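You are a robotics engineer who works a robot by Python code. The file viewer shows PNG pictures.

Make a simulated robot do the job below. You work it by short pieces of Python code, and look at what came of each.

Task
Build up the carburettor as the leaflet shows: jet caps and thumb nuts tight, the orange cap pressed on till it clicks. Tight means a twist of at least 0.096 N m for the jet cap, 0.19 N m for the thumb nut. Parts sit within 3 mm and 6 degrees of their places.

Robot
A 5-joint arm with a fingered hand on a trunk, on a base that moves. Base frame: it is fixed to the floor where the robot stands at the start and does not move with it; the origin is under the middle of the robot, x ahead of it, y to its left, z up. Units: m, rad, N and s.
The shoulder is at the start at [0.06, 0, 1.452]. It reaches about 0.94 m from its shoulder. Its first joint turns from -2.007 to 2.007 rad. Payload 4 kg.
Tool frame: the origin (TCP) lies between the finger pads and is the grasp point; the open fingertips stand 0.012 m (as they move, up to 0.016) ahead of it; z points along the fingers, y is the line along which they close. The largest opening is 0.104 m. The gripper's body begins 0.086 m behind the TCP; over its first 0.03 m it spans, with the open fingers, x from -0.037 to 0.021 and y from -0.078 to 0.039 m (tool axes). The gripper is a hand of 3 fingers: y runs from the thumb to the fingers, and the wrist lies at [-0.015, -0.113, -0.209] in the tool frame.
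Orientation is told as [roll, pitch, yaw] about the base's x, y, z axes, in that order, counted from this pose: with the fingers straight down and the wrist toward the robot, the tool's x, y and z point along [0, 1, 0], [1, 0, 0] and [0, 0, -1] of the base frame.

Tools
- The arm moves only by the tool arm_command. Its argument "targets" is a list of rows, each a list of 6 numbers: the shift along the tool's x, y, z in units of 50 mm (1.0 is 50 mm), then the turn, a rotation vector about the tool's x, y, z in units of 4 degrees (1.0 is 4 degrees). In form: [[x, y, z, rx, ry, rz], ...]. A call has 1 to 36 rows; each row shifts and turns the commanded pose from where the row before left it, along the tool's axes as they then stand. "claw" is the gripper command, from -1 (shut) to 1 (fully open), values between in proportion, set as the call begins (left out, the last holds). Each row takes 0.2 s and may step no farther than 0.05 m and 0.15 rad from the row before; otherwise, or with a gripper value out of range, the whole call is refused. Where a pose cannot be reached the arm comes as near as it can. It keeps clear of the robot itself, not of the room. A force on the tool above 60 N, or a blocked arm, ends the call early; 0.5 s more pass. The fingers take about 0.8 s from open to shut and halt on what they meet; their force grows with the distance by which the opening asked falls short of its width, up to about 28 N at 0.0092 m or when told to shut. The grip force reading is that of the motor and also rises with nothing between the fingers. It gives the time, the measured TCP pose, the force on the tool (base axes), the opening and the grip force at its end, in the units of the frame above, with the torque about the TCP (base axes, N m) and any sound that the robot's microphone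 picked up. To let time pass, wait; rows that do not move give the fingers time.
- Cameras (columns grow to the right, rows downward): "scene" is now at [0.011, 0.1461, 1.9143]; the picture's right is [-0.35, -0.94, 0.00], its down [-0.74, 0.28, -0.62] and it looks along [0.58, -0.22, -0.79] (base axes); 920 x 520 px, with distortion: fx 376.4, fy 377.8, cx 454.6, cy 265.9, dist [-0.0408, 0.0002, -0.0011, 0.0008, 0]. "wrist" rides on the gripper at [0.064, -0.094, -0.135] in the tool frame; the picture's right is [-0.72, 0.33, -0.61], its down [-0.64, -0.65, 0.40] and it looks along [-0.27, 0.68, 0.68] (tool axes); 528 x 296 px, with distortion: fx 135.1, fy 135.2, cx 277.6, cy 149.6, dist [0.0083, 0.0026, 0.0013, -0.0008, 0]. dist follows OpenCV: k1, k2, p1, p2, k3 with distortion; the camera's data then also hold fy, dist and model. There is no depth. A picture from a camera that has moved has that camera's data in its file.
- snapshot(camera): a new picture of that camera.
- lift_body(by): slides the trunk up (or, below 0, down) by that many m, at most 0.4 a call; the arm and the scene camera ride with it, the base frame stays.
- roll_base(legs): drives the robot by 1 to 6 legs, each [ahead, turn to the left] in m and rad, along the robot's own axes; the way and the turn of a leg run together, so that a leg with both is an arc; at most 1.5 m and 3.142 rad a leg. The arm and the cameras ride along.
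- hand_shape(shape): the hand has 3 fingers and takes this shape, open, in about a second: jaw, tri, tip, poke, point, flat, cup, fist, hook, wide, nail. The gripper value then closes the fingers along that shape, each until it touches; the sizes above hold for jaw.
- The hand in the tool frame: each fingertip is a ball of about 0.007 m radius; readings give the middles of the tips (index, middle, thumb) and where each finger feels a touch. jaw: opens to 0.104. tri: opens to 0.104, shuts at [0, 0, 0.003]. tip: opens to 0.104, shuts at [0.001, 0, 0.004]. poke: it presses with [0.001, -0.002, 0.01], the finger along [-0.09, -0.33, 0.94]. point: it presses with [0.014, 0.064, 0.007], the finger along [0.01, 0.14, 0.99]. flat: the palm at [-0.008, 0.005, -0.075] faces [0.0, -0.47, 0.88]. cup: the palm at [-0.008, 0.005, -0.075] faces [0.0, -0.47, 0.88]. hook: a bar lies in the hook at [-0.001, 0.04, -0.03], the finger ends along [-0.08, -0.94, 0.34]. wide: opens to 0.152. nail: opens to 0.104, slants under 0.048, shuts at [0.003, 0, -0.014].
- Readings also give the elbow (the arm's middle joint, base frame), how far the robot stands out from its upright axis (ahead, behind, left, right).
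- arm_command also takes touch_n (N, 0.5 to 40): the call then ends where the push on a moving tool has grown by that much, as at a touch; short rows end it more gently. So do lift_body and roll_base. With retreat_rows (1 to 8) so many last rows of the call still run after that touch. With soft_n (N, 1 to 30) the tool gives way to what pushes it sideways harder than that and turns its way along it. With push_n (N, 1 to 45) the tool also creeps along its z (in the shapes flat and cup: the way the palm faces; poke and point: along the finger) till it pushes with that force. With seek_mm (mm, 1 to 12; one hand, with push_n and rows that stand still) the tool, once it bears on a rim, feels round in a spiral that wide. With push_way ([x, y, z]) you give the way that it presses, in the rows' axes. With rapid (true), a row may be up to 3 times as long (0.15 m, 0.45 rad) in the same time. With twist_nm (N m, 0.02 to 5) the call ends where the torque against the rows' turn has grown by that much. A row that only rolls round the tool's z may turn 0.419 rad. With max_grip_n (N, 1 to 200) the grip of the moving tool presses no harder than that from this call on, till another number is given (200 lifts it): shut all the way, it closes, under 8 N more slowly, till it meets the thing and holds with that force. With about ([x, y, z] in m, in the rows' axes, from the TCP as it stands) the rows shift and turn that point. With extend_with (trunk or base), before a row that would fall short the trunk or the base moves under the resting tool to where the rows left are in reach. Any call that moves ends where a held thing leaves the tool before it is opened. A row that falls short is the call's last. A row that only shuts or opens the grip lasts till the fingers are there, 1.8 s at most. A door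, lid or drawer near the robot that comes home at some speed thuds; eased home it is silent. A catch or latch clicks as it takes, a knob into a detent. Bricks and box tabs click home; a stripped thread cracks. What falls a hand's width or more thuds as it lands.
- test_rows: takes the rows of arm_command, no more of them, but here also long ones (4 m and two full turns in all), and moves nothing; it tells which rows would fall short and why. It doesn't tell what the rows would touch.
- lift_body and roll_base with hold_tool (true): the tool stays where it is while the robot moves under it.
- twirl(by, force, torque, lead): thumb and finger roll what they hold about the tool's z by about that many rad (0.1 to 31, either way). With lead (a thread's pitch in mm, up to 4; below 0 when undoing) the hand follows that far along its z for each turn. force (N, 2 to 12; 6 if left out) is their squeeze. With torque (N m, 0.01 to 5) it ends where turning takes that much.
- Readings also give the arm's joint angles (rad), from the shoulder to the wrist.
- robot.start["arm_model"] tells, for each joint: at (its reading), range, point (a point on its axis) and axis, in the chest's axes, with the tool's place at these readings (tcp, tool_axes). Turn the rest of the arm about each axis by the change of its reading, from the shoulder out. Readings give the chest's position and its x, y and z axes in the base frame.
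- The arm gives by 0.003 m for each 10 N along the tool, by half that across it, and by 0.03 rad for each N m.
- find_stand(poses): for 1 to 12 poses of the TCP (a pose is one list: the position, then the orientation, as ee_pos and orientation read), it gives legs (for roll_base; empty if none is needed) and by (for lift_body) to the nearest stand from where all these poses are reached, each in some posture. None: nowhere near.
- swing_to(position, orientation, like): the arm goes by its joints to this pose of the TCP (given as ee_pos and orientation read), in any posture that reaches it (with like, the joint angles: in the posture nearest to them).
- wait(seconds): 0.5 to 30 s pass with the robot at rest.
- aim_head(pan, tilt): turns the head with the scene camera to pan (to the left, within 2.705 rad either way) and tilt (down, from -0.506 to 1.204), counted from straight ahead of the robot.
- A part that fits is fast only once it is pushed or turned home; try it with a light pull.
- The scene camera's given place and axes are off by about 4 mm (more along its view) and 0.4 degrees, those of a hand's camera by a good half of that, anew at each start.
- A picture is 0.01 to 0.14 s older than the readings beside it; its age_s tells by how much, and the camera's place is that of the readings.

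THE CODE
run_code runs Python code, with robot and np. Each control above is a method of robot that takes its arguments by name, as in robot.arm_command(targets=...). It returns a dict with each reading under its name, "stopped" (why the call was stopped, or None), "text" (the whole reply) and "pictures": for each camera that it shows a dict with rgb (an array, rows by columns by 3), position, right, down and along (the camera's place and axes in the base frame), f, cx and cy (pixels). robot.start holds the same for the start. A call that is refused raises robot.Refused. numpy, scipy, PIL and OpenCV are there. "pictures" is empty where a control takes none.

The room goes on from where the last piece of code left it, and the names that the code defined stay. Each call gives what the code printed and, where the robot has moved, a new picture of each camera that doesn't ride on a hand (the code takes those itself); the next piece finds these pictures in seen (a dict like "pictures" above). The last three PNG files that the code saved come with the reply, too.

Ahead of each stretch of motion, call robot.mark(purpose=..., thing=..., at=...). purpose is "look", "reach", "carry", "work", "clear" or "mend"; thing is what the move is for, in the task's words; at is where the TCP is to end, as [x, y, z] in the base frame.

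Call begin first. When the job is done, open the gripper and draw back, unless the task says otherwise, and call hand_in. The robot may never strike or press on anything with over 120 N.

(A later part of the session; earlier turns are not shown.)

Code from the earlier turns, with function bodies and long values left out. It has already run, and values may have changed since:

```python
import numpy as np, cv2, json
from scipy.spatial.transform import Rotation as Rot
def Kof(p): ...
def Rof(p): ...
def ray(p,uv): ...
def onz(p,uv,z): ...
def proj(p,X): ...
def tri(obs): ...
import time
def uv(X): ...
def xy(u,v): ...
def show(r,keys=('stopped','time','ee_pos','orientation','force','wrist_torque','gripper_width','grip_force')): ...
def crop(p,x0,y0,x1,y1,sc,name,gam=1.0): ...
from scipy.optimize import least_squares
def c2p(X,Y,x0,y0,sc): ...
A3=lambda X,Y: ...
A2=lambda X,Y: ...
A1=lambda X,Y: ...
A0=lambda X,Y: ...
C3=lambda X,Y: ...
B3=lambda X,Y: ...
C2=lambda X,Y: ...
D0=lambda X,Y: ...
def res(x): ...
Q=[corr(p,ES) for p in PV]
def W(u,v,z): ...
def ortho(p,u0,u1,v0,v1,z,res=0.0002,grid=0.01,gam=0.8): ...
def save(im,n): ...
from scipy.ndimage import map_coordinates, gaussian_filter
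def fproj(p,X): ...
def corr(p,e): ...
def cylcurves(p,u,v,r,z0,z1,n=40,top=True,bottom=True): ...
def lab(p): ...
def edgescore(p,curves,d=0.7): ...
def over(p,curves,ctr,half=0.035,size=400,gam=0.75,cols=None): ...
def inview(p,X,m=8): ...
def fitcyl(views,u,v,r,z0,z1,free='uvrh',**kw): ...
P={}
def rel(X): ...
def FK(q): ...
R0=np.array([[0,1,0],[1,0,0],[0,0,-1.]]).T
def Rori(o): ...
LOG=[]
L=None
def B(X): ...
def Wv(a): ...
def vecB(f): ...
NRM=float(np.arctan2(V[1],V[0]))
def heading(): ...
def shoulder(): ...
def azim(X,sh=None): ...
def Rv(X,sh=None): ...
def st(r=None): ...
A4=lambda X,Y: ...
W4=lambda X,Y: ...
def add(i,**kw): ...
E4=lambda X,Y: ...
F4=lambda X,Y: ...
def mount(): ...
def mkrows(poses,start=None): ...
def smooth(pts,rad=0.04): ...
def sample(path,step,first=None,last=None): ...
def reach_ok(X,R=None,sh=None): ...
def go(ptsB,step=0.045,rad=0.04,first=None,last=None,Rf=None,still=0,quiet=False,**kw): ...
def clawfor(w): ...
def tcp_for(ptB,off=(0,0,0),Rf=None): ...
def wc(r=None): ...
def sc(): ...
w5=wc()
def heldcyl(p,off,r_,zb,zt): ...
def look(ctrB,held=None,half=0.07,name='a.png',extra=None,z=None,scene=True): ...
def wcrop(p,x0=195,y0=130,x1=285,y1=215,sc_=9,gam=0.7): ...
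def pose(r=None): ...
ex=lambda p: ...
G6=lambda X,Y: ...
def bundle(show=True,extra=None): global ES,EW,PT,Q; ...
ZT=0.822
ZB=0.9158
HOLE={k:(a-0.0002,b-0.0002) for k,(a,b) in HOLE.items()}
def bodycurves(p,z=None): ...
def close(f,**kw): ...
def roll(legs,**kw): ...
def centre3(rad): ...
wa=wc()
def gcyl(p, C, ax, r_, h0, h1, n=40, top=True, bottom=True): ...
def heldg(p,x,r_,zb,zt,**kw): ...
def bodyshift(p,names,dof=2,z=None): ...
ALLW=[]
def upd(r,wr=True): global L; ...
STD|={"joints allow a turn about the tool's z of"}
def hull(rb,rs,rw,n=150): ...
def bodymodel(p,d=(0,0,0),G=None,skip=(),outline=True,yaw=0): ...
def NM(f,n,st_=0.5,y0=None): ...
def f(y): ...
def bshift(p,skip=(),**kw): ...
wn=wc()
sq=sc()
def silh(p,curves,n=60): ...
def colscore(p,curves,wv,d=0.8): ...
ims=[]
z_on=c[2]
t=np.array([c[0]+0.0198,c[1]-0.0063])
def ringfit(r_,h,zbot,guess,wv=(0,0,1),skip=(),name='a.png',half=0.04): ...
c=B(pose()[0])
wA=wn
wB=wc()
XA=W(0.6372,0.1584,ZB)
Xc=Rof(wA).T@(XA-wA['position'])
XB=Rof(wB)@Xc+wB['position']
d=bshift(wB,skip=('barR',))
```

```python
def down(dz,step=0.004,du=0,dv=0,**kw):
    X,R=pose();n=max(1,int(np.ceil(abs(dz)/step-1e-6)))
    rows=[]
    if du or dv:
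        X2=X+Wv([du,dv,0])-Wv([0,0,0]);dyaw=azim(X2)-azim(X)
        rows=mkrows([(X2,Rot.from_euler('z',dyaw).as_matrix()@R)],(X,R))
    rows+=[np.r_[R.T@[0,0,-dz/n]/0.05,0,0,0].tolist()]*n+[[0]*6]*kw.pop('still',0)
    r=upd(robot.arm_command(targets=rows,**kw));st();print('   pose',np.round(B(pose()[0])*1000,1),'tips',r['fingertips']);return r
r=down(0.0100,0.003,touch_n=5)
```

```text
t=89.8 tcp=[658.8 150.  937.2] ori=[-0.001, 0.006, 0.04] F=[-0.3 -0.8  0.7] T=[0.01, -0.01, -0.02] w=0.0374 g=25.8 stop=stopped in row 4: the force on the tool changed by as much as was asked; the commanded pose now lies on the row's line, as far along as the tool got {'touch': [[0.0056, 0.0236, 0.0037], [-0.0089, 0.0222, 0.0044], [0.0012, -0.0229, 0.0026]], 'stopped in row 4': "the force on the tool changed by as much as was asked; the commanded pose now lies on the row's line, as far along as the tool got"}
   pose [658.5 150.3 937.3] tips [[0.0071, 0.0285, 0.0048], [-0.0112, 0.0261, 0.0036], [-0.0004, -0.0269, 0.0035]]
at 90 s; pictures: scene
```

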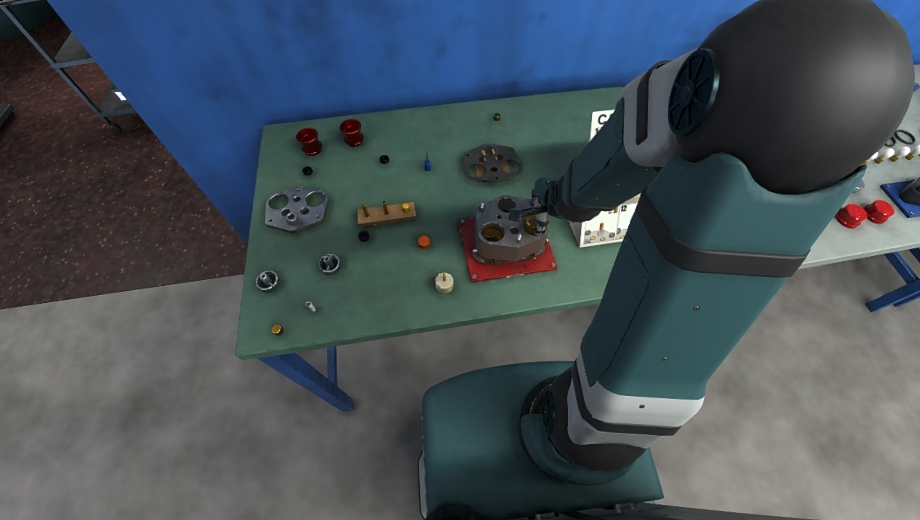

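```python
wC=wc()
r=down(0.003,0.001,soft_n=1,still=2)
wD=wc()
save(np.hstack([wcrop(w_,235,150,305,215,8) for w_ in(wB,wC,wD)]),'a.png')
print(bshift(wC,skip=('barR',)),bshift(wD,skip=('barR',)))
```

```text
t=91.1 tcp=[658.3 149.4 935.7] ori=[-0.001, 0.004, 0.041] F=[-2.1 -0.   1.6] T=[0.0, -0.03, -0.01] w=0.0369 g=25.7 stop=None {'mean force': [-1.29, 2.75, 2.38], 'touch': [[0.0064, 0.0239, 0.0046], [-0.0089, 0.022, 0.0039], [0.0014, -0.0232, 0.0029]]}
   pose [658.2 150.3 936.1] tips [[0.0071, 0.0285, 0.0048], [-0.0113, 0.0265, 0.0034], [0.0012, -0.0263, 0.0033]]
[0.7766 1.2409] [1.047  1.7671]
at 91 s; pictures: scene, a.png
```

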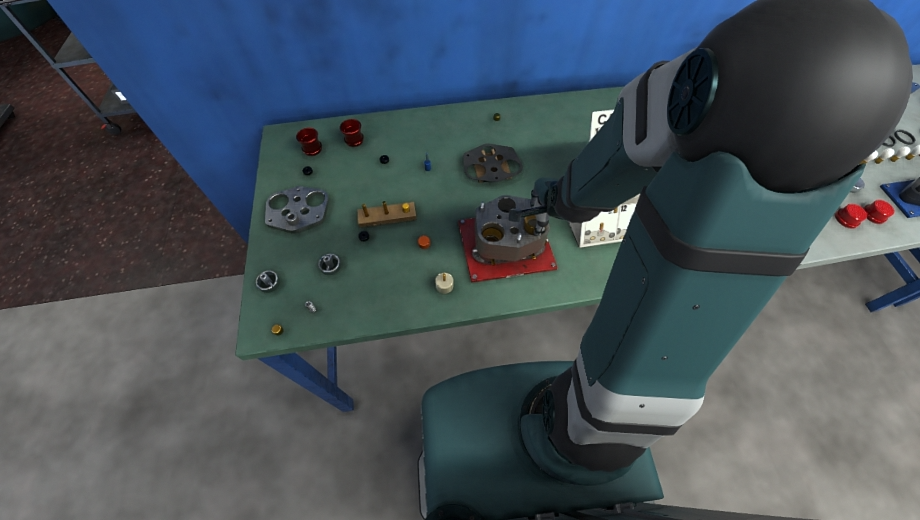

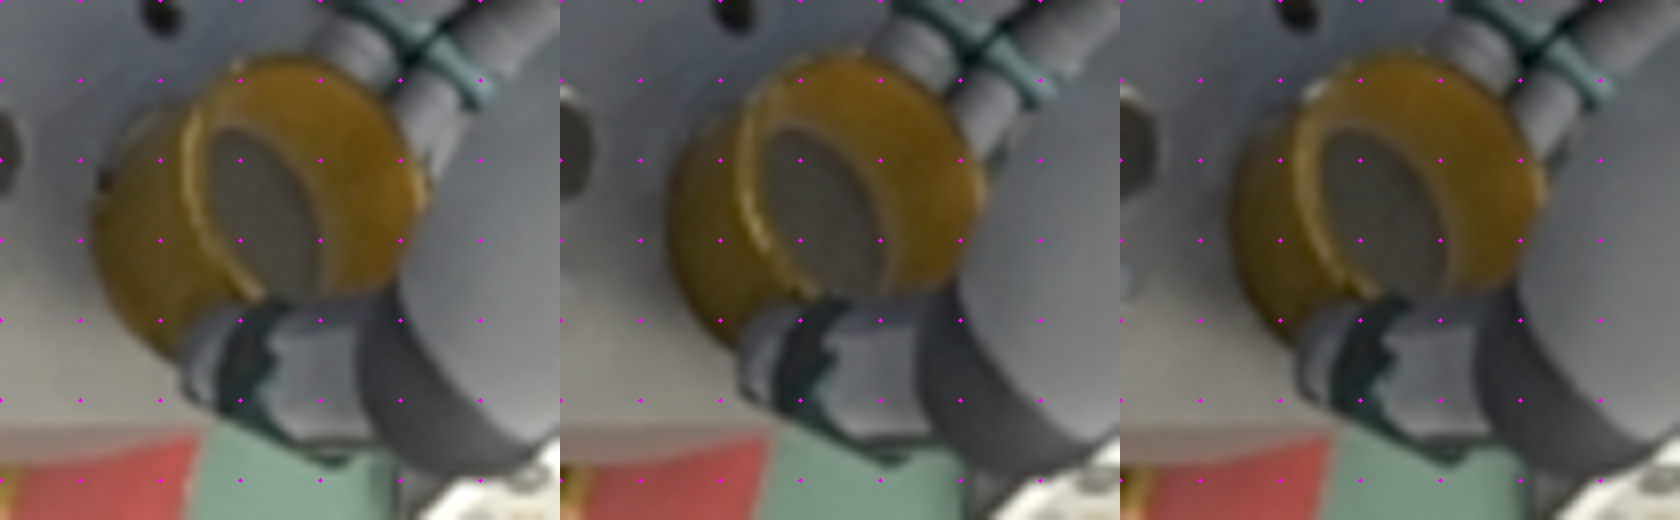

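```python
for nm,p,x0 in(('w5',w5,P['vent2']),('wa',wa,P['vent1']),('p3',Q[3],P['vent2']),('p2',Q[2],P['vent2']),('p3b',Q[3],P['vent1'])):
    y=NM(lambda y:-colscore(p,cylcurves(p,x0[0]+y[0]*1e-3,x0[1]+y[1]*1e-3,0.0226+y[2]*1e-3,ZT,ZT+0.028+y[3]*1e-3),[0,0.5,1]),4,0.7);print(nm,y)
def b3(p,skip=()):
    y=NM(lambda y:-edgescore(p,bodymodel(p,y*1e-3,skip=skip),1.0),3,1.0)
    return NM(lambda y:-edgescore(p,bodymodel(p,y*1e-3,skip=skip),0.6),3,0.3,y)
for nm,p in(('A',wA),('B',wB),('C',wC),('D',wD)):
    d=b3(p,('barR','jetR'));XB=B(Rof(p)@Xc+p['position'])*1000;print(nm,d,'ring foot rel body',XB-d)
sq=sc()
save(np.hstack([over(p,[],W(0.657,0.151,ZB+0.005),0.04,850,gam=0.55) for p in(wD,sq)]),'a.png')
```

```text
w5 [-2.214  -0.5369 -0.7124 -0.3573]
wa [-1.7271  1.5466 -1.1532  1.6098]
p3 [ 0.0231 -1.4875 -0.4207 -0.4232]
p2 [ 1.8922 -0.485  -0.3835 -0.3873]
p3b [-0.0371 -1.6485 -0.9811  0.1298]
A [ 0.2803  1.0823 -0.1206] ring foot rel body [636.9197 157.3177 915.9206]
B [ 0.5078 -0.0101 -0.7299] ring foot rel body [657.086  150.6124 917.109 ]
C [0.8112 0.9242 0.6656] ring foot rel body [656.2812 150.8668 913.3557]
D [1.1311 1.4632 0.6675] ring foot rel body [655.9891 151.0229 912.6116]
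at 91 s; pictures: a.png
```

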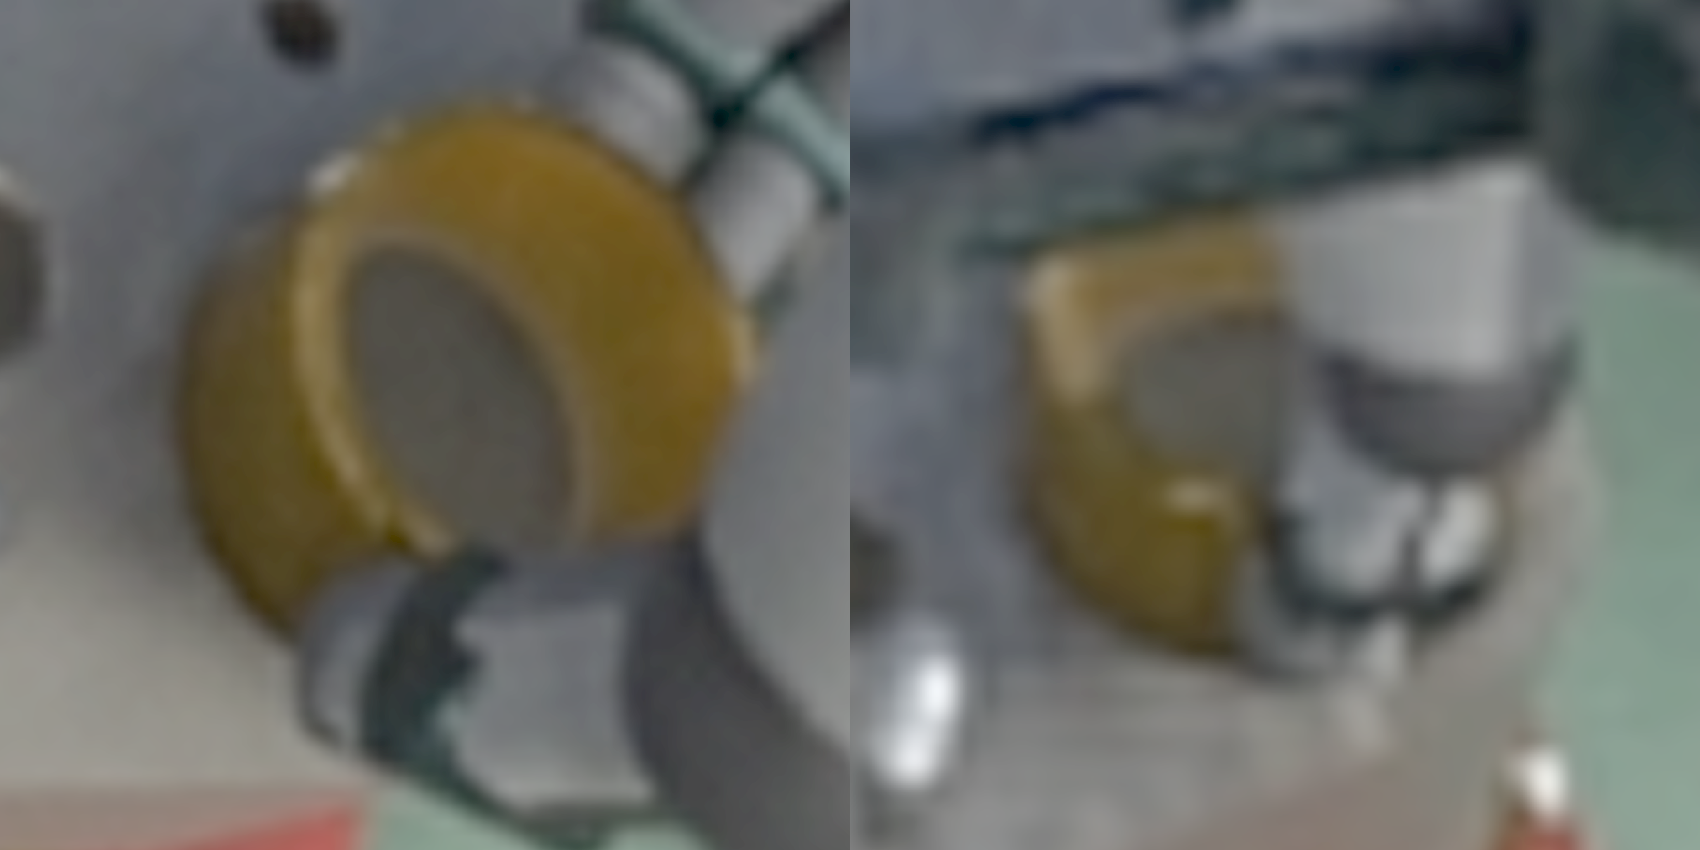

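```python
def rel(steps,**kw):
    X,R=pose();P_=[];X2=X.copy()
    for du,dv,dz in steps:
        X2=X2+Wv([du,dv,dz])-Wv([0,0,0]);P_.append((X2,Rot.from_euler('z',azim(X2)-azim(X)).as_matrix()@R))
    r=upd(robot.arm_command(targets=mkrows(P_,(X,R))+[[0]*6]*kw.pop('still',0),**kw));st()
    print('   pose',np.round(B(pose()[0])*1000,1),'meanF',np.round(vecB(r['mean force']),1) if 'mean force' in r else None,'tips',r['fingertips']);return r
r=rel([(0,0,0.0015),(-0.0008,0,0.0008),(-0.0009,0,0)],still=3)
wE=wc();d=b3(wE,('barR','jetR'));print(B(Rof(wE)@Xc+wE['position'])*1000-d)
save(np.hstack([wcrop(w_,235,150,305,215,8) for w_ in(wB,wD,wE)]),'a.png')
```

```text
t=93.0 tcp=[656.  149.7 939.1] ori=[0.003, 0.006, 0.044] F=[ 3.9 -0.4 -0.8] T=[-0.01, -0.02, 0.0] w=0.0369 g=25.7 stop=None {'mean force': [0.81, -1.27, -1.24], 'touch': [[0.006, 0.0246, 0.0047], [-0.0101, 0.0219, 0.0043], [-0.0012, -0.0236, 0.0027]]}
   pose [656.2 150.1 937.9] meanF [ 1.4  0.4 -1.2] tips [[0.0058, 0.0274, 0.004], [-0.0107, 0.0258, 0.0034], [-0.0017, -0.0269, 0.0031]]
[653.8318 151.1188 914.0816]
at 93 s; pictures: scene, a.png
```

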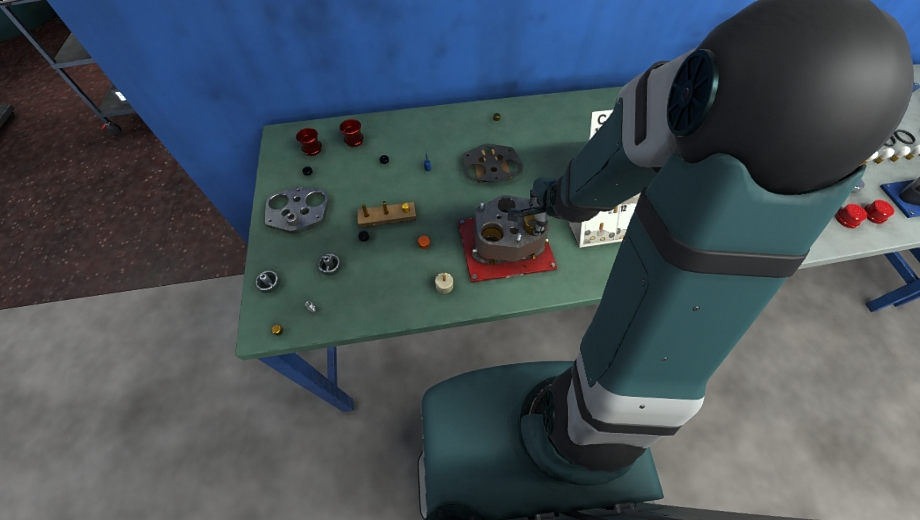

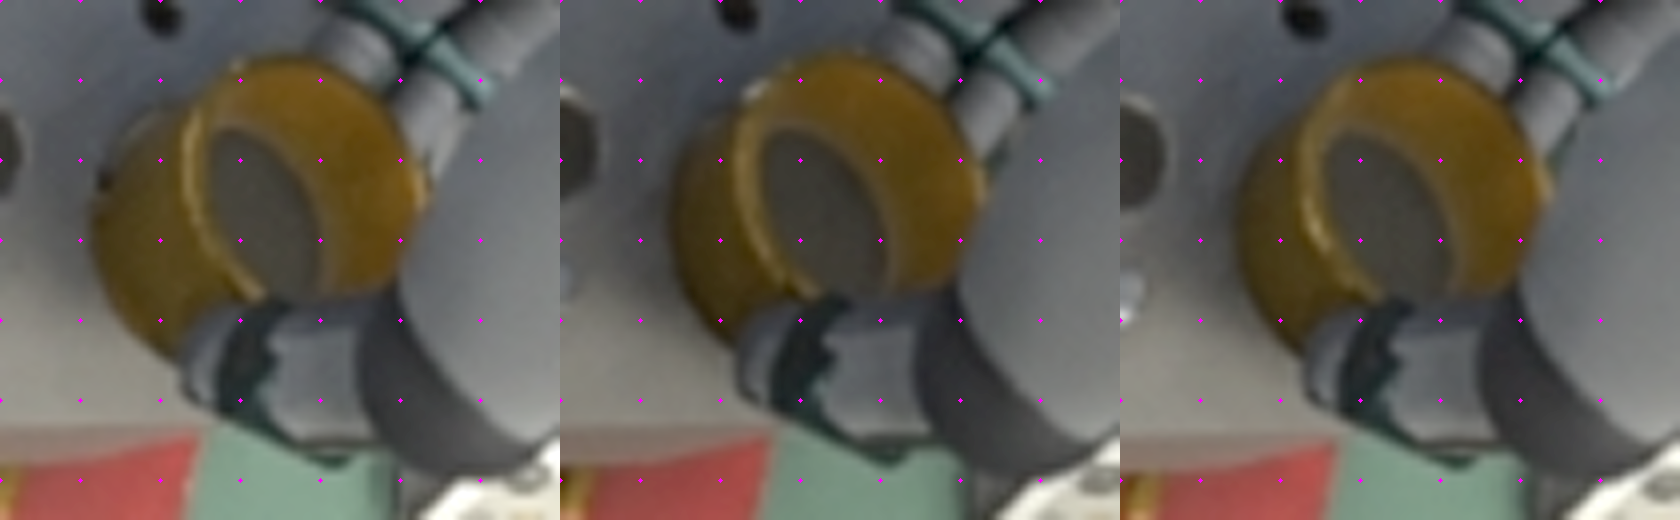

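```python
r=rel([(0.0001,0,-0.0012)]*4,still=2)
wF=wc();d=b3(wF,('barR','jetR'));print(B(Rof(wF)@Xc+wF['position'])*1000-d)
save(np.hstack([wcrop(w_,235,150,305,215,8) for w_ in(wB,wE,wF)]),'a.png')
```

```text
t=94.3 tcp=[656.4 150.  932.8] ori=[0.002, 0.004, 0.044] F=[4.1 0.9 0. ] T=[-0.03, -0.03, -0.02] w=0.0365 g=25.8 stop=None {'mean force': [1.78, -3.9, 0.36], 'touch': [[0.0062, 0.0243, 0.004], [-0.0094, 0.0213, 0.0044], [-0.0003, -0.0225, 0.0024]]}
   pose [656.  150.  933.1] meanF [4.2 0.6 0.4] tips [[0.0074, 0.0279, 0.0038], [-0.0107, 0.0258, 0.0034], [-0.0004, -0.0273, 0.0028]]
[654.5361 150.7369 909.1726]
at 94 s; pictures: scene, a.png
```

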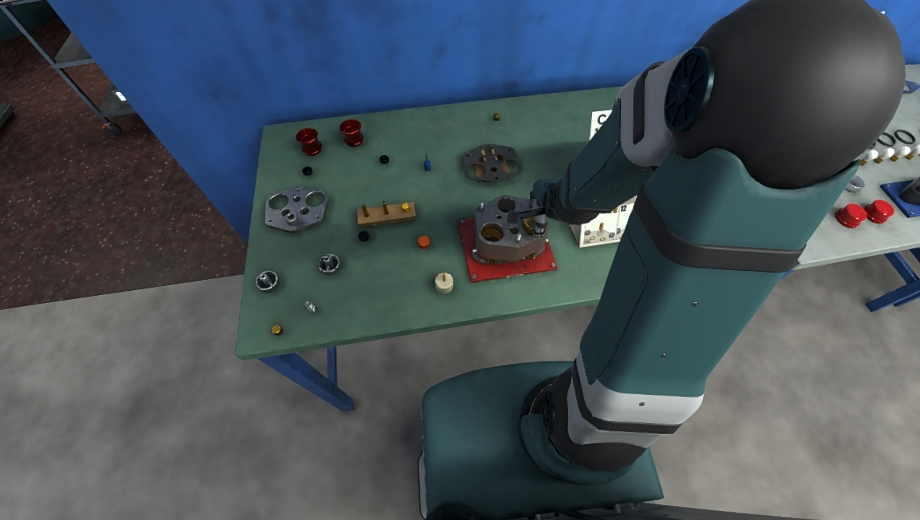

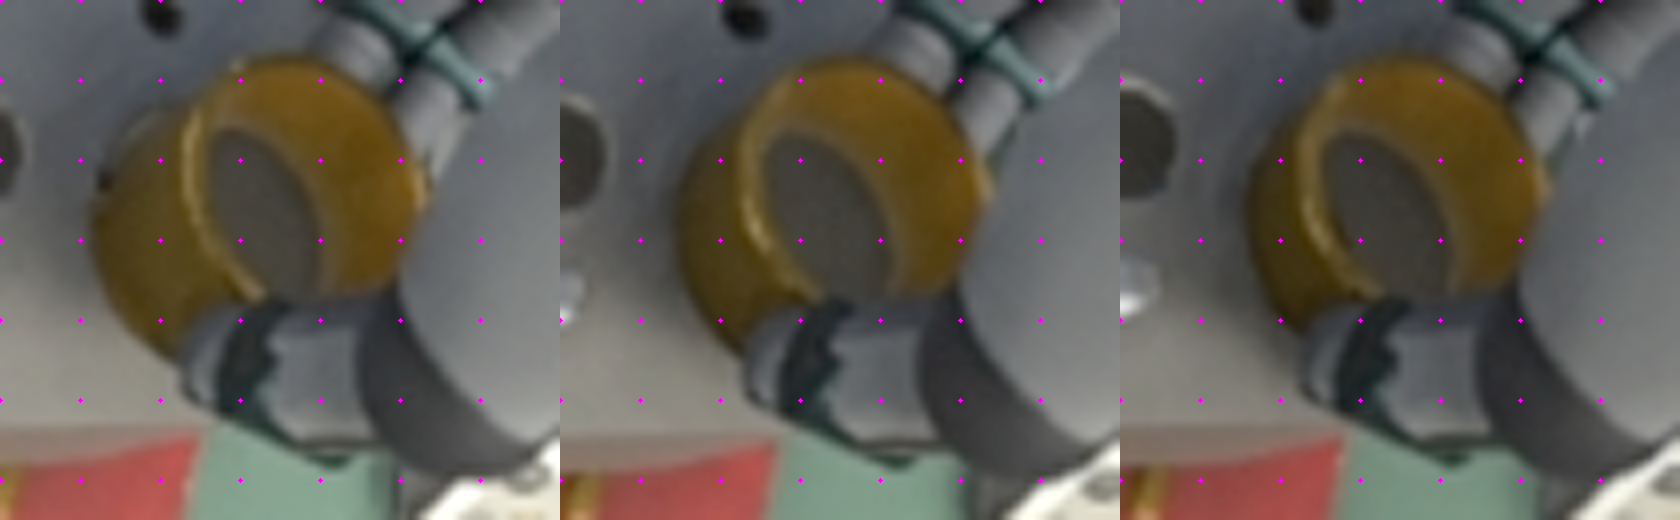

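```python
r=rel([(0.0007,0,-0.001),(0.0006,0,-0.001),(0.0002,0,-0.001)],still=0)
if r['force'][2]<5:
    robot.mark(purpose='clear',thing='second brass venturi ring',at=W(0.657,0.151,0.99).tolist())
    r=upd(robot.arm_command(targets=[[0]*6],claw=clawfor(0.056)));st()
    c=B(pose()[0]);go([[c[0],c[1],0.99]])
look([0.62,0.16,0.91],extra=lambda p:cylcurves(p,*HOLE['barR'],0.0226,0.8995,0.8995))
```

```text
t=95.2 tcp=[657.4 150.1 930.1] ori=[0.001, 0.005, 0.043] F=[ 1.   0.2 -0.6] T=[0.01, 0.02, -0.04] w=0.0365 g=25.9 stop=None {'touch': [[0.0059, 0.0243, 0.003], [-0.0086, 0.0228, 0.0042], [0.0016, -0.0239, 0.0033]]}
   pose [657.3 150.  930. ] meanF None tips [[0.0074, 0.0279, 0.0038], [-0.0107, 0.0258, 0.0034], [-0.0004, -0.0273, 0.0028]]
t=96.4 tcp=[656.8 149.8 930.2] ori=[0.003, 0.005, 0.043] F=[ 0.1 -0.7 -0.1] T=[-0.02, 0.02, 0.03] w=0.0566 g=0.0 stop=None {'mean force': [0.27, -0.36, -0.44]}
t=97.5 tcp=[656.3 150.1 990.2] ori=[0.002, -0.005, 0.042] F=[-0.7 -0.6 -0.3] T=[0.01, 0.0, 0.03] w=0.0564 g=0.1 stop=None 
   rows 3 err mm [0.4 0.1 0.1] tips [[0.0067, 0.0349, 0.0036], [-0.0116, 0.0345, 0.0038], [-0.0003, -0.0363, 0.003]]
at 97 s; pictures: scene, a.png
```

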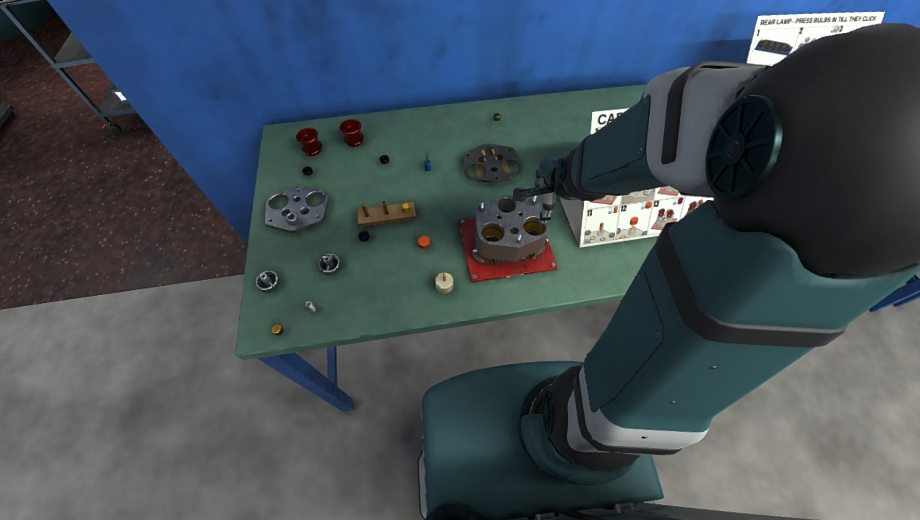

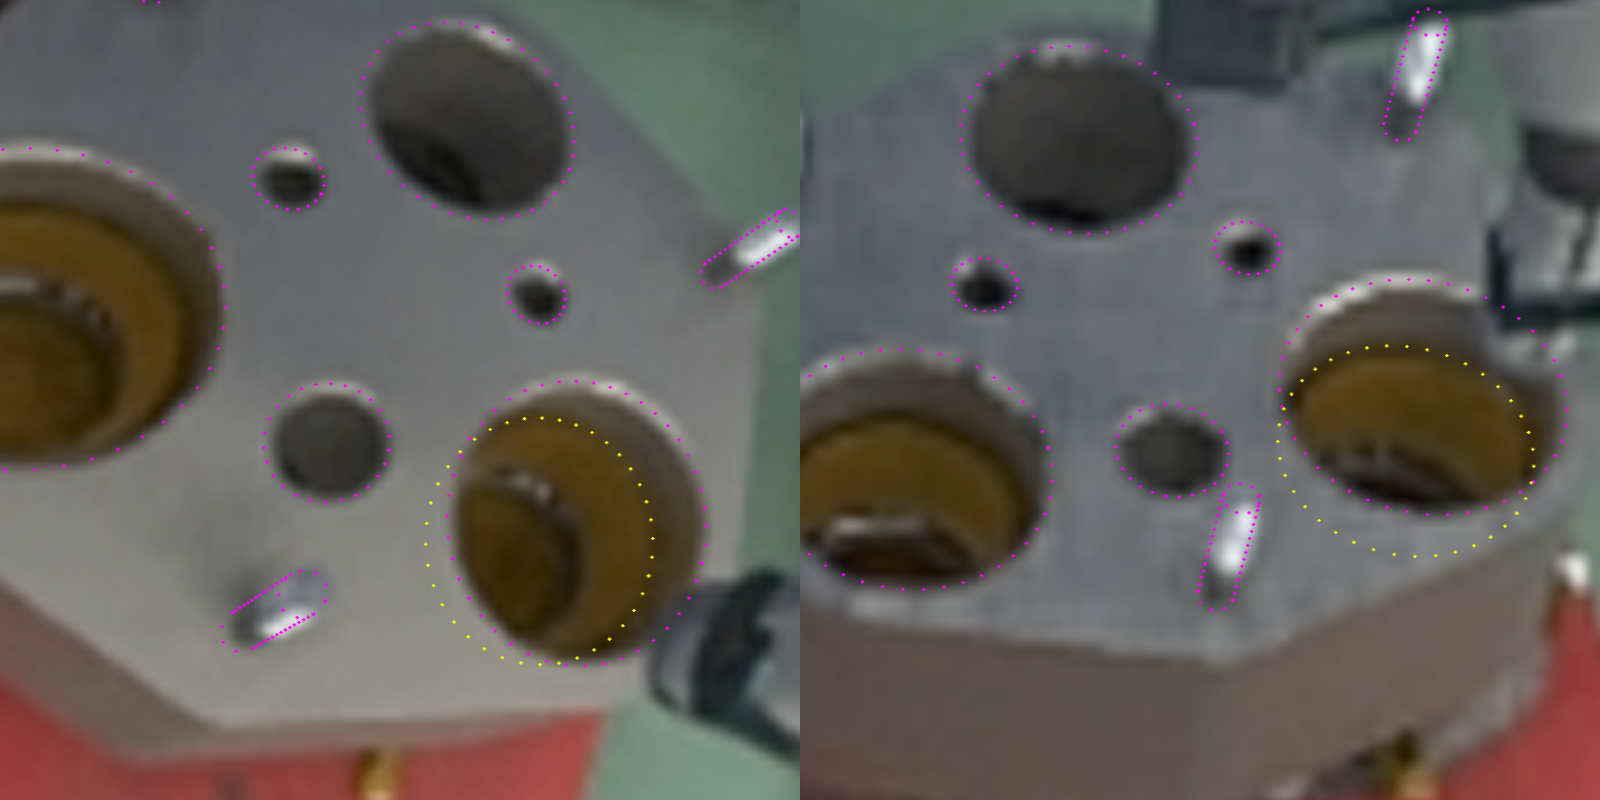

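```python
ZK=0.838
for n,(u_,v_,r_,zt) in dict(tube1=(0.2928,0.3017,0.0035,0.8746),tube2=(0.3405,0.3017,0.0035,0.8745),filt=(0.3885,0.3017,0.007,0.853)).items():
    P[n]=fitcyl([Q[2],Q[3],Q[4],Q[5]],u_,v_,r_,ZK,zt);print(n,np.round(P[n]*1000,1))
save(np.vstack([np.hstack([over(p,sum([cylcurves(p,*P[n]) for n in('tube1','tube2','filt')],[]),W(0.34,0.30,0.845),0.08,800) for p in pp]) for pp in((Q[3],Q[2]),)]),'a.png')
for k,(a,b) in dict(FL=(C3(248,688),C2(328,553)),FR=(C3(661,724),C2(641,557)),BR=(C3(680,632),C2(694,476))).items():
    X,e=tri([(Q[3],np.array(a)),(Q[2],np.array(b))]);print(k,B(X),e)
```

```text
tube1 [292.5 301.9   4.3 838.  874.2]
tube2 [340.5 302.1   4.2 838.  875. ]
filt [389.2 301.7   7.4 838.  851.1]
FL [0.2706 0.2818 0.8347] [array([0. , 0.4]), array([-0. , -0.4])]
FR [0.4113 0.2809 0.8361] [array([0. , 0.4]), array([-0. , -0.3])]
BR [0.4111 0.3236 0.8362] [array([-0., -0.]), array([0., 0.])]
at 97 s; pictures: a.png
```

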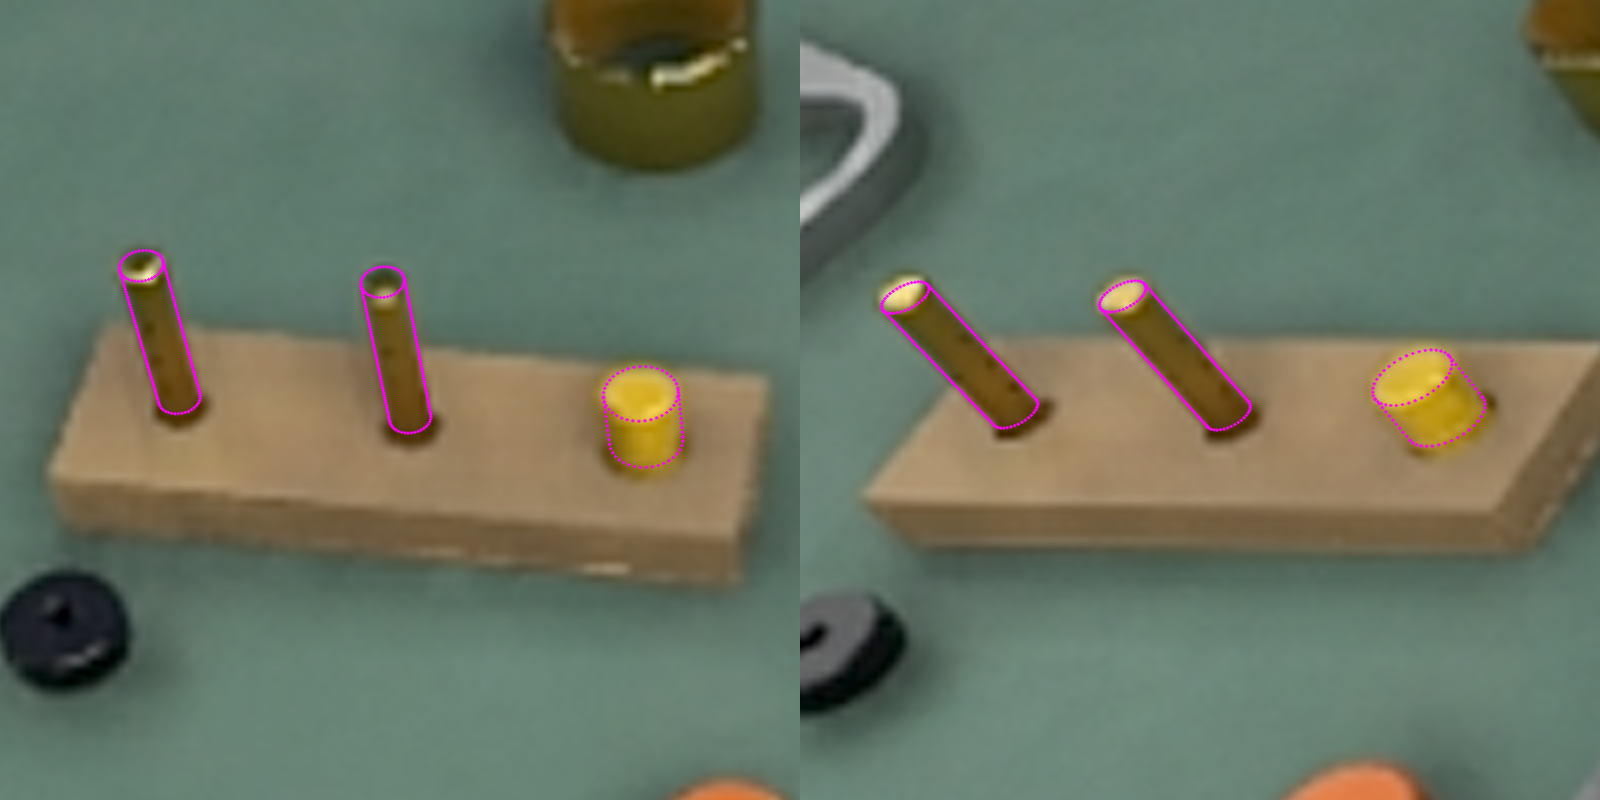

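```python
x=P['tube2']
robot.mark(purpose='reach',thing='brass tube',at=W(x[0],x[1],0.870).tolist())
r=upd(robot.hand_shape(shape='tri'));st();print(r['fingertips'])
g=tcp_for([x[0],x[1],0.8705],(0,0,0))
go([[0.55,0.2,0.99],[g[0]+0.02,g[1]-0.01,0.935],[g[0],g[1],0.905],g],claw=clawfor(0.032),rad=0.03)
def partview(curvesf,ctr,half=0.03,name='a.png',gam=0.6,tips=True):
    ims=[]
    for p in(wc(),sc()):
        c=curvesf(p);cols=[(255,0,255)]*len(c)
        if tips:
            X,R=pose()
            for t in L['fingertips']:
                C=X+R@t;d=C-p['position'];d/=np.linalg.norm(d);e1=np.cross(d,[0,0,1]);e1/=np.linalg.norm(e1);e2=np.cross(d,e1);a=np.linspace(0,6.283,24)
                c.append(C+0.007*(np.outer(np.cos(a),e1)+np.outer(np.sin(a),e2)));cols.append((0,255,255))
        ims.append(over(p,c,Wv(ctr),half,800,gam=gam,cols=cols))
    save(np.hstack(ims),name)
partview(lambda p:cylcurves(p,x[0],x[1],0.004,0.836,x[4]),[x[0],x[1],0.86],0.04)
```

```text
t=98.4 tcp=[656.4 150.2 990. ] ori=[0.002, -0.003, 0.042] F=[-0.2 -0.2 -0.1] T=[0.01, -0.01, 0.01] w=0.0964 g=0.2 stop=None 
[[0.0091, 0.0572, 0.0023], [-0.0096, 0.0595, 0.0042], [0.0003, -0.059, 0.0026]]
t=101.7 tcp=[343.8 305.5 867.9] ori=[-0.002, 0.007, 0.654] F=[ 0.4 -0.5 -0.2] T=[0.02, 0.03, -0.01] w=0.0302 g=0.1 stop=None 
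   rows 11 err mm [ 3.9  3.2 -2.6] tips [[0.0087, 0.022, 0.0034], [-0.0083, 0.0222, 0.0036], [-0.0005, -0.0246, 0.0031]]
at 102 s; pictures: scene, a.png
```

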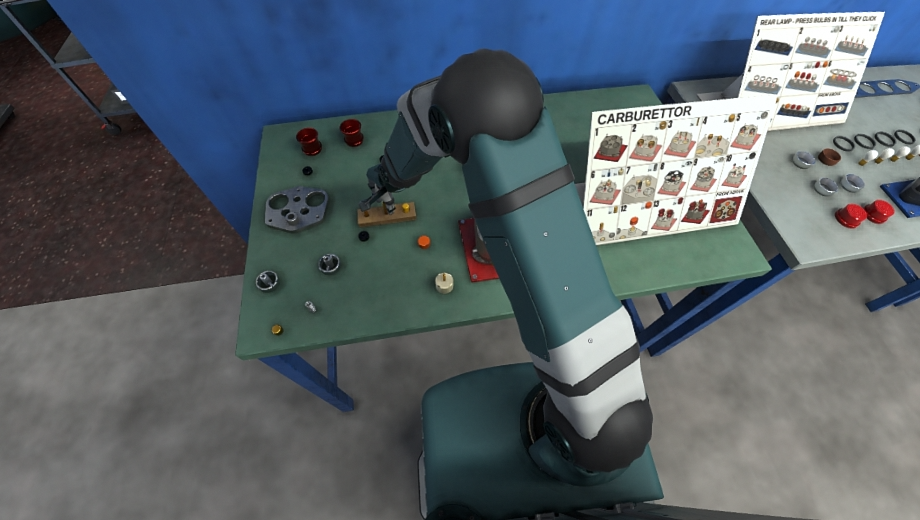

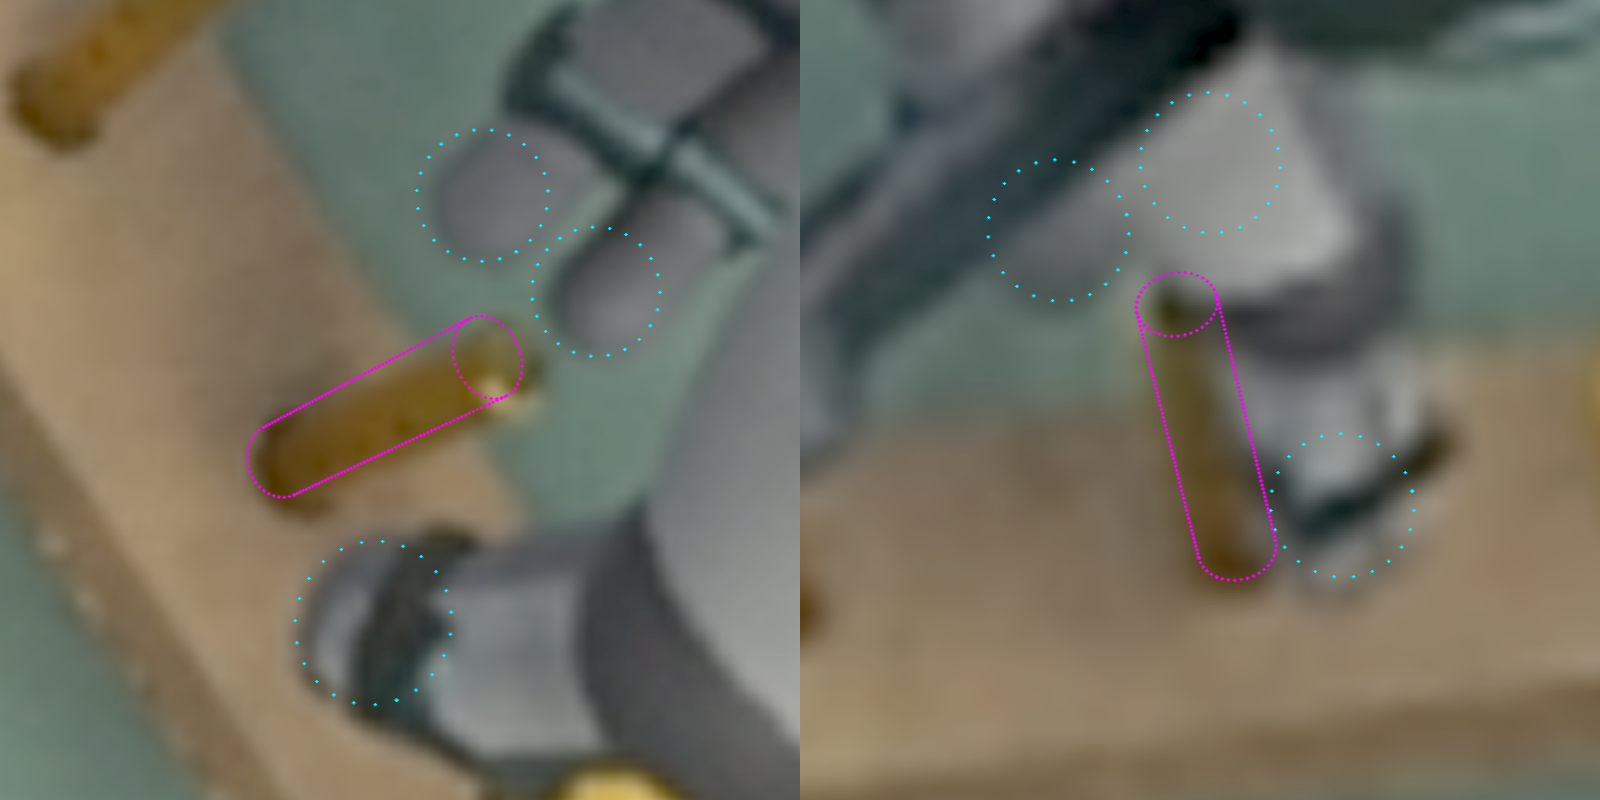

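```python
TK='fingertips at the last pose, as now bent (base frame)'
rng=np.random.default_rng(1)
def cmdpose(n=10,verbose=False):
    D=[]
    for i in range(n):
        t=rng.normal(size=3);t*=(1.5 if i%2 else 0.3)/np.linalg.norm(t);rv=rng.normal(size=3);rv*=rng.uniform(1,3)/np.linalg.norm(rv)
        o=robot.test_rows(targets=[np.r_[t/0.05,rv/np.radians(4)].tolist()]);D.append((t,Rot.from_rotvec(rv).as_matrix(),np.array(o[TK])))
    X,R=pose();T0=np.array(L['fingertips'])
    def res(x):
        Rc=Rot.from_rotvec(x[3:6]).as_matrix()@R;T=T0+x[6:].reshape(3,3)
        return np.concatenate([(X+x[:3]+(t+T@Rr.T)@Rc.T-o).ravel() for t,Rr,o in D])
    so=least_squares(res,np.zeros(15));x=so.x
    if verbose: print('rms',np.std(so.fun),'tips',T0+x[6:].reshape(3,3))
    return X+x[:3],Rot.from_rotvec(x[3:6]).as_matrix()@R
t0=time.time();Xc_,Rc_=cmdpose(verbose=True);print(time.time()-t0)
print(B(Xc_),Rot.from_matrix(Rc_@R0.T).as_euler('xyz'),'feasible yaw',azim(Xc_),B(pose()[0]),Rot.from_matrix(pose()[1]@R0.T).as_euler('xyz'),L['joint angles'])
```

```text
rms 0.0002547853704649281 tips [[ 0.0089  0.022   0.0041]
 [-0.0091  0.0231  0.0041]
 [ 0.0002 -0.024   0.003 ]]
4.483727693557739
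[0.343  0.3044 0.8674] [-0.0062  0.0063  0.6499] feasible yaw 0.654447524367722 [0.3444 0.3053 0.8679] [-0.0019  0.007   0.6543] [-0.445, 0.744, 0.0, 1.796, 0.0, -0.035, -0.002]
at 102 s; pictures: scene
```

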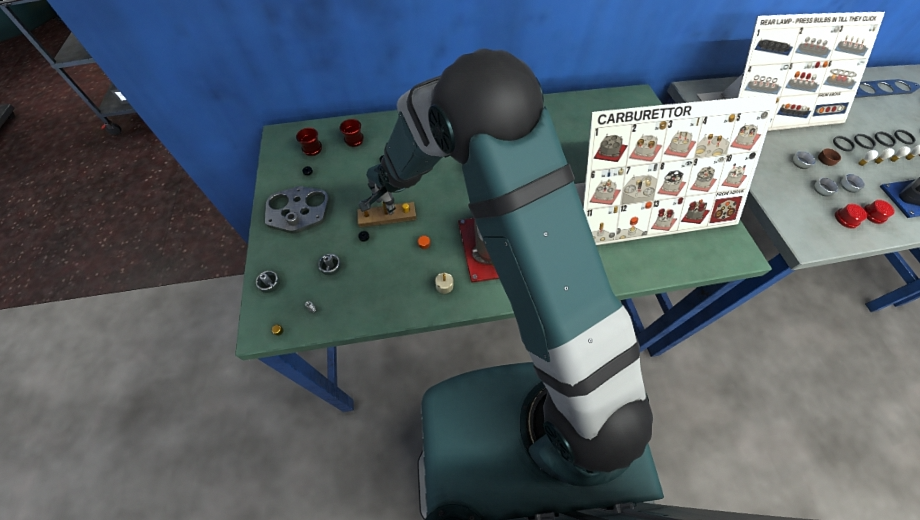

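```python
CMD=(Xc_,Rc_)
SHL=[]
for r_ in ALLW: SHL.append(np.array(r_['chest position'])+0.06*np.array(r_['chest axes'])[0])
print(np.std(SHL,0),B(np.mean(SHL,0)))
def upd(r,keep=False,base=False):
    global L,CMD,SHL
    L=r
    w=r['pictures'].get('wrist') or robot.snapshot(camera='wrist')['pictures']['wrist']
    r['w']=w;ALLW.append(r)
    LOG.append((np.array(r['ee_pos']),np.array(r['orientation']),np.array(w['position']),Rof(w),r['joint angles']))
    sh=np.array(r['chest position'])+0.06*np.array(r['chest axes'])[0]
    if base or (SHL and np.linalg.norm(sh-np.mean(SHL,0))>0.004): SHL=[]
    if not SHL or np.abs(sh-SHL[-1]).max()>1e-6: SHL.append(sh)
    if not keep: CMD=None
    return r
def shoulder(): return np.mean(SHL,0)
def cmd():
    global CMD
    if CMD is None: CMD=cmdpose(8)
    return CMD
def send(poses,still=0,quiet=False,**kw):
    global CMD
    rows=mkrows(poses,cmd())+[[0]*6]*still
    r=robot.arm_command(targets=rows,**kw)
    plain=r['stopped'] is None and not any(k in kw for k in('push_n','soft_n','seek_mm','about','extend_with')) and 'short' not in r['text']
    if plain and len(poses): CMD=poses[-1]
    upd(r,keep=plain);r['cmd']=CMD
    if not quiet:
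        st();print('   rows',len(rows),'pose',np.round(B(pose()[0])*1000,1),'cmd',np.round(B(CMD[0])*1000,1) if CMD else None,'meanF',np.round(vecB(r['mean force']),1) if 'mean force' in r else '','tips',r['fingertips'])
    return r
STD|={'mean force','cmd'}|{f'stopped in row {i}' for i in range(40)}
def go(ptsB,step=0.045,rad=0.04,first=None,last=None,Rf=None,**kw):
    p,R=cmd();Rf=Rf or Rv
    pts=sample(smooth([p]+[Wv(a) for a in ptsB],rad),step,first,last)
    for X in pts:
        e=reach_ok(X,Rf(X))
        if e: raise Exception(f'out of reach {B(X)} {e}')
    return send([(X,Rf(X)) for X in pts],**kw)
def rel(steps,Rf=None,**kw):
    Rf=Rf or Rv;c=B(cmd()[0]);P_=[]
    for d in steps: c=c+d;X=Wv(c);P_.append((X,Rf(X)))
    return send(P_,**kw)
def close(f,**kw): return send([],still=1,claw=-1,max_grip_n=f,**kw)
def opento(w,**kw): return send([],still=1,claw=clawfor(w),**kw)
def roll(legs,**kw):
    r=upd(robot.roll_base(legs=[[float(a),float(b)] for a,b in legs],**kw),base=True);st();print('   shoulder',np.round(B(shoulder())*1000,1),'heading',round(heading()-NRM,4));return r
g=tcp_for([x[0],x[1],0.8705],(0,0,0))
go([g],step=0.004)
partview(lambda p:cylcurves(p,x[0],x[1],0.004,0.836,x[4]),[x[0],x[1],0.86],0.04)
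```

```text
[0.0006 0.0002 0.0004] [ 0.5744 -0.2495  1.1246]
t=102.7 tcp=[340.3 302.7 872.1] ori=[0.003, -0.002, 0.657] F=[-0.4  0.   0. ] T=[0.01, -0.01, 0.02] w=0.0302 g=0.1 stop=None 
   rows 3 pose [340.3 302.6 871.5] cmd [340.5 302.1 870.5] meanF  tips [[0.0087, 0.022, 0.0034], [-0.0083, 0.0222, 0.0036], [-0.0005, -0.0246, 0.0031]]
at 103 s; pictures: scene, a.png
```

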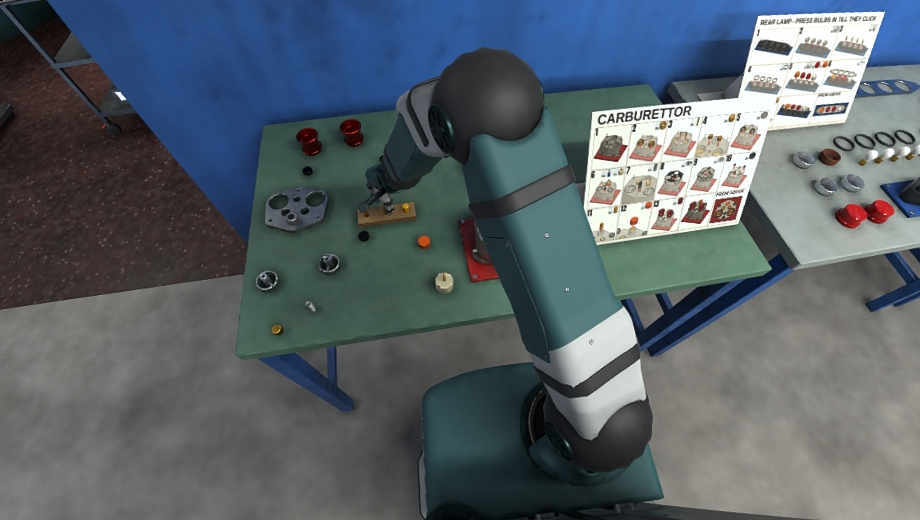

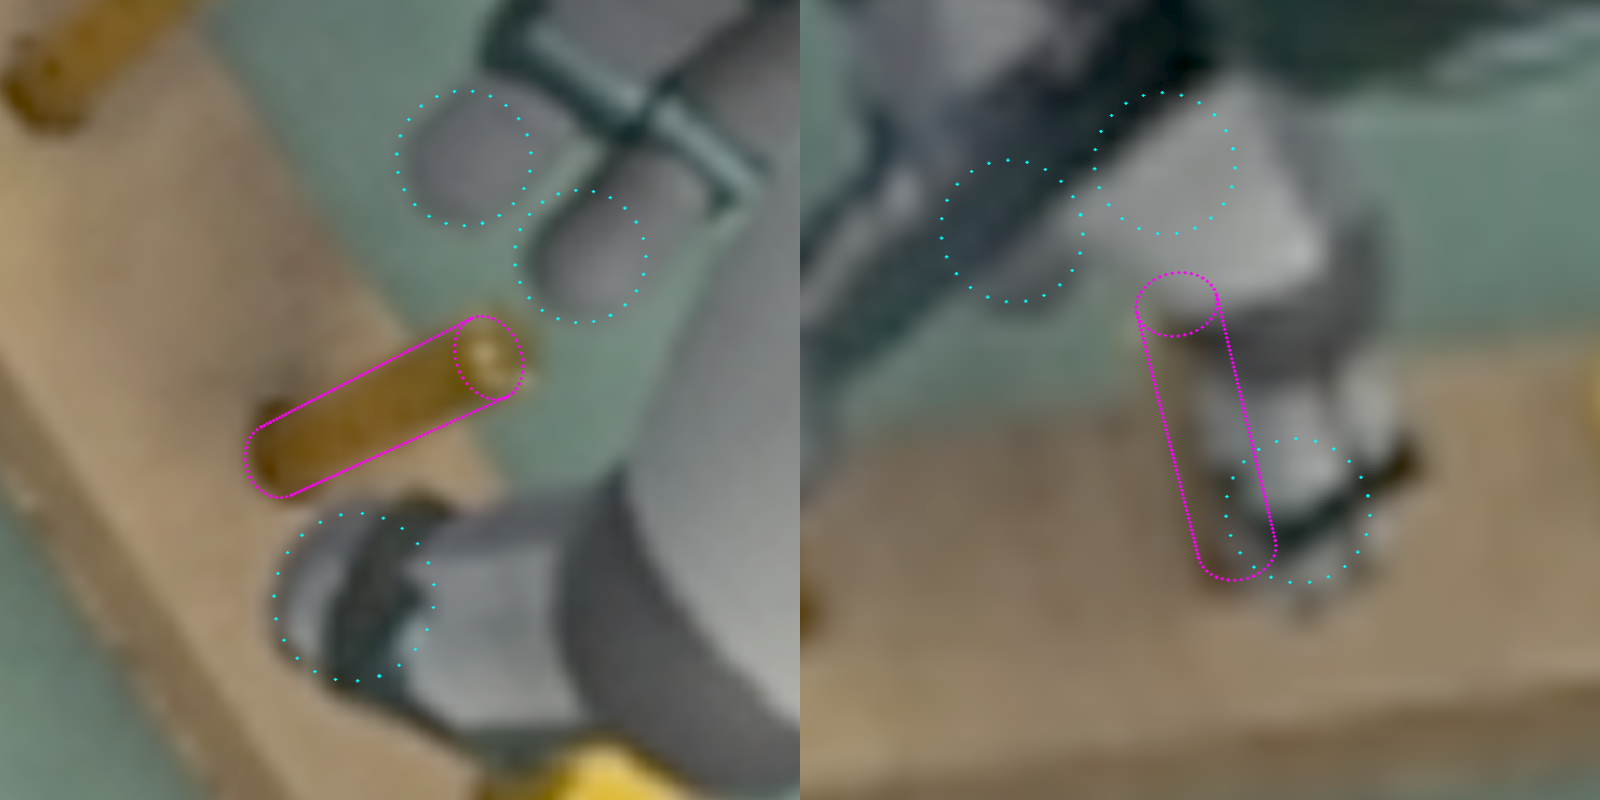

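```python
w_open=wc()
close(10)
partview(lambda p:cylcurves(p,x[0],x[1],0.004,0.836,x[4]),[x[0],x[1],0.86],0.04)
```

```text
t=104.2 tcp=[340.2 302.7 872.3] ori=[0.003, -0.002, 0.657] F=[ 0.4  0.2 -0.8] T=[-0.01, -0.01, 0.0] w=0.0002 g=9.9 stop=None {'touch': [[0.0027, 0.0025, 0.0039], [-0.0051, 0.0053, 0.0038], [0.0008, -0.002, 0.003]]}
   rows 1 pose [340.2 302.6 871.8] cmd [340.5 302.1 870.5] meanF [-0.1 -0.1  0.3] tips [[0.0091, 0.003, 0.0033], [-0.0083, 0.0079, 0.0037], [-0.0006, -0.0079, 0.0035]]
at 104 s; pictures: scene, a.png
```

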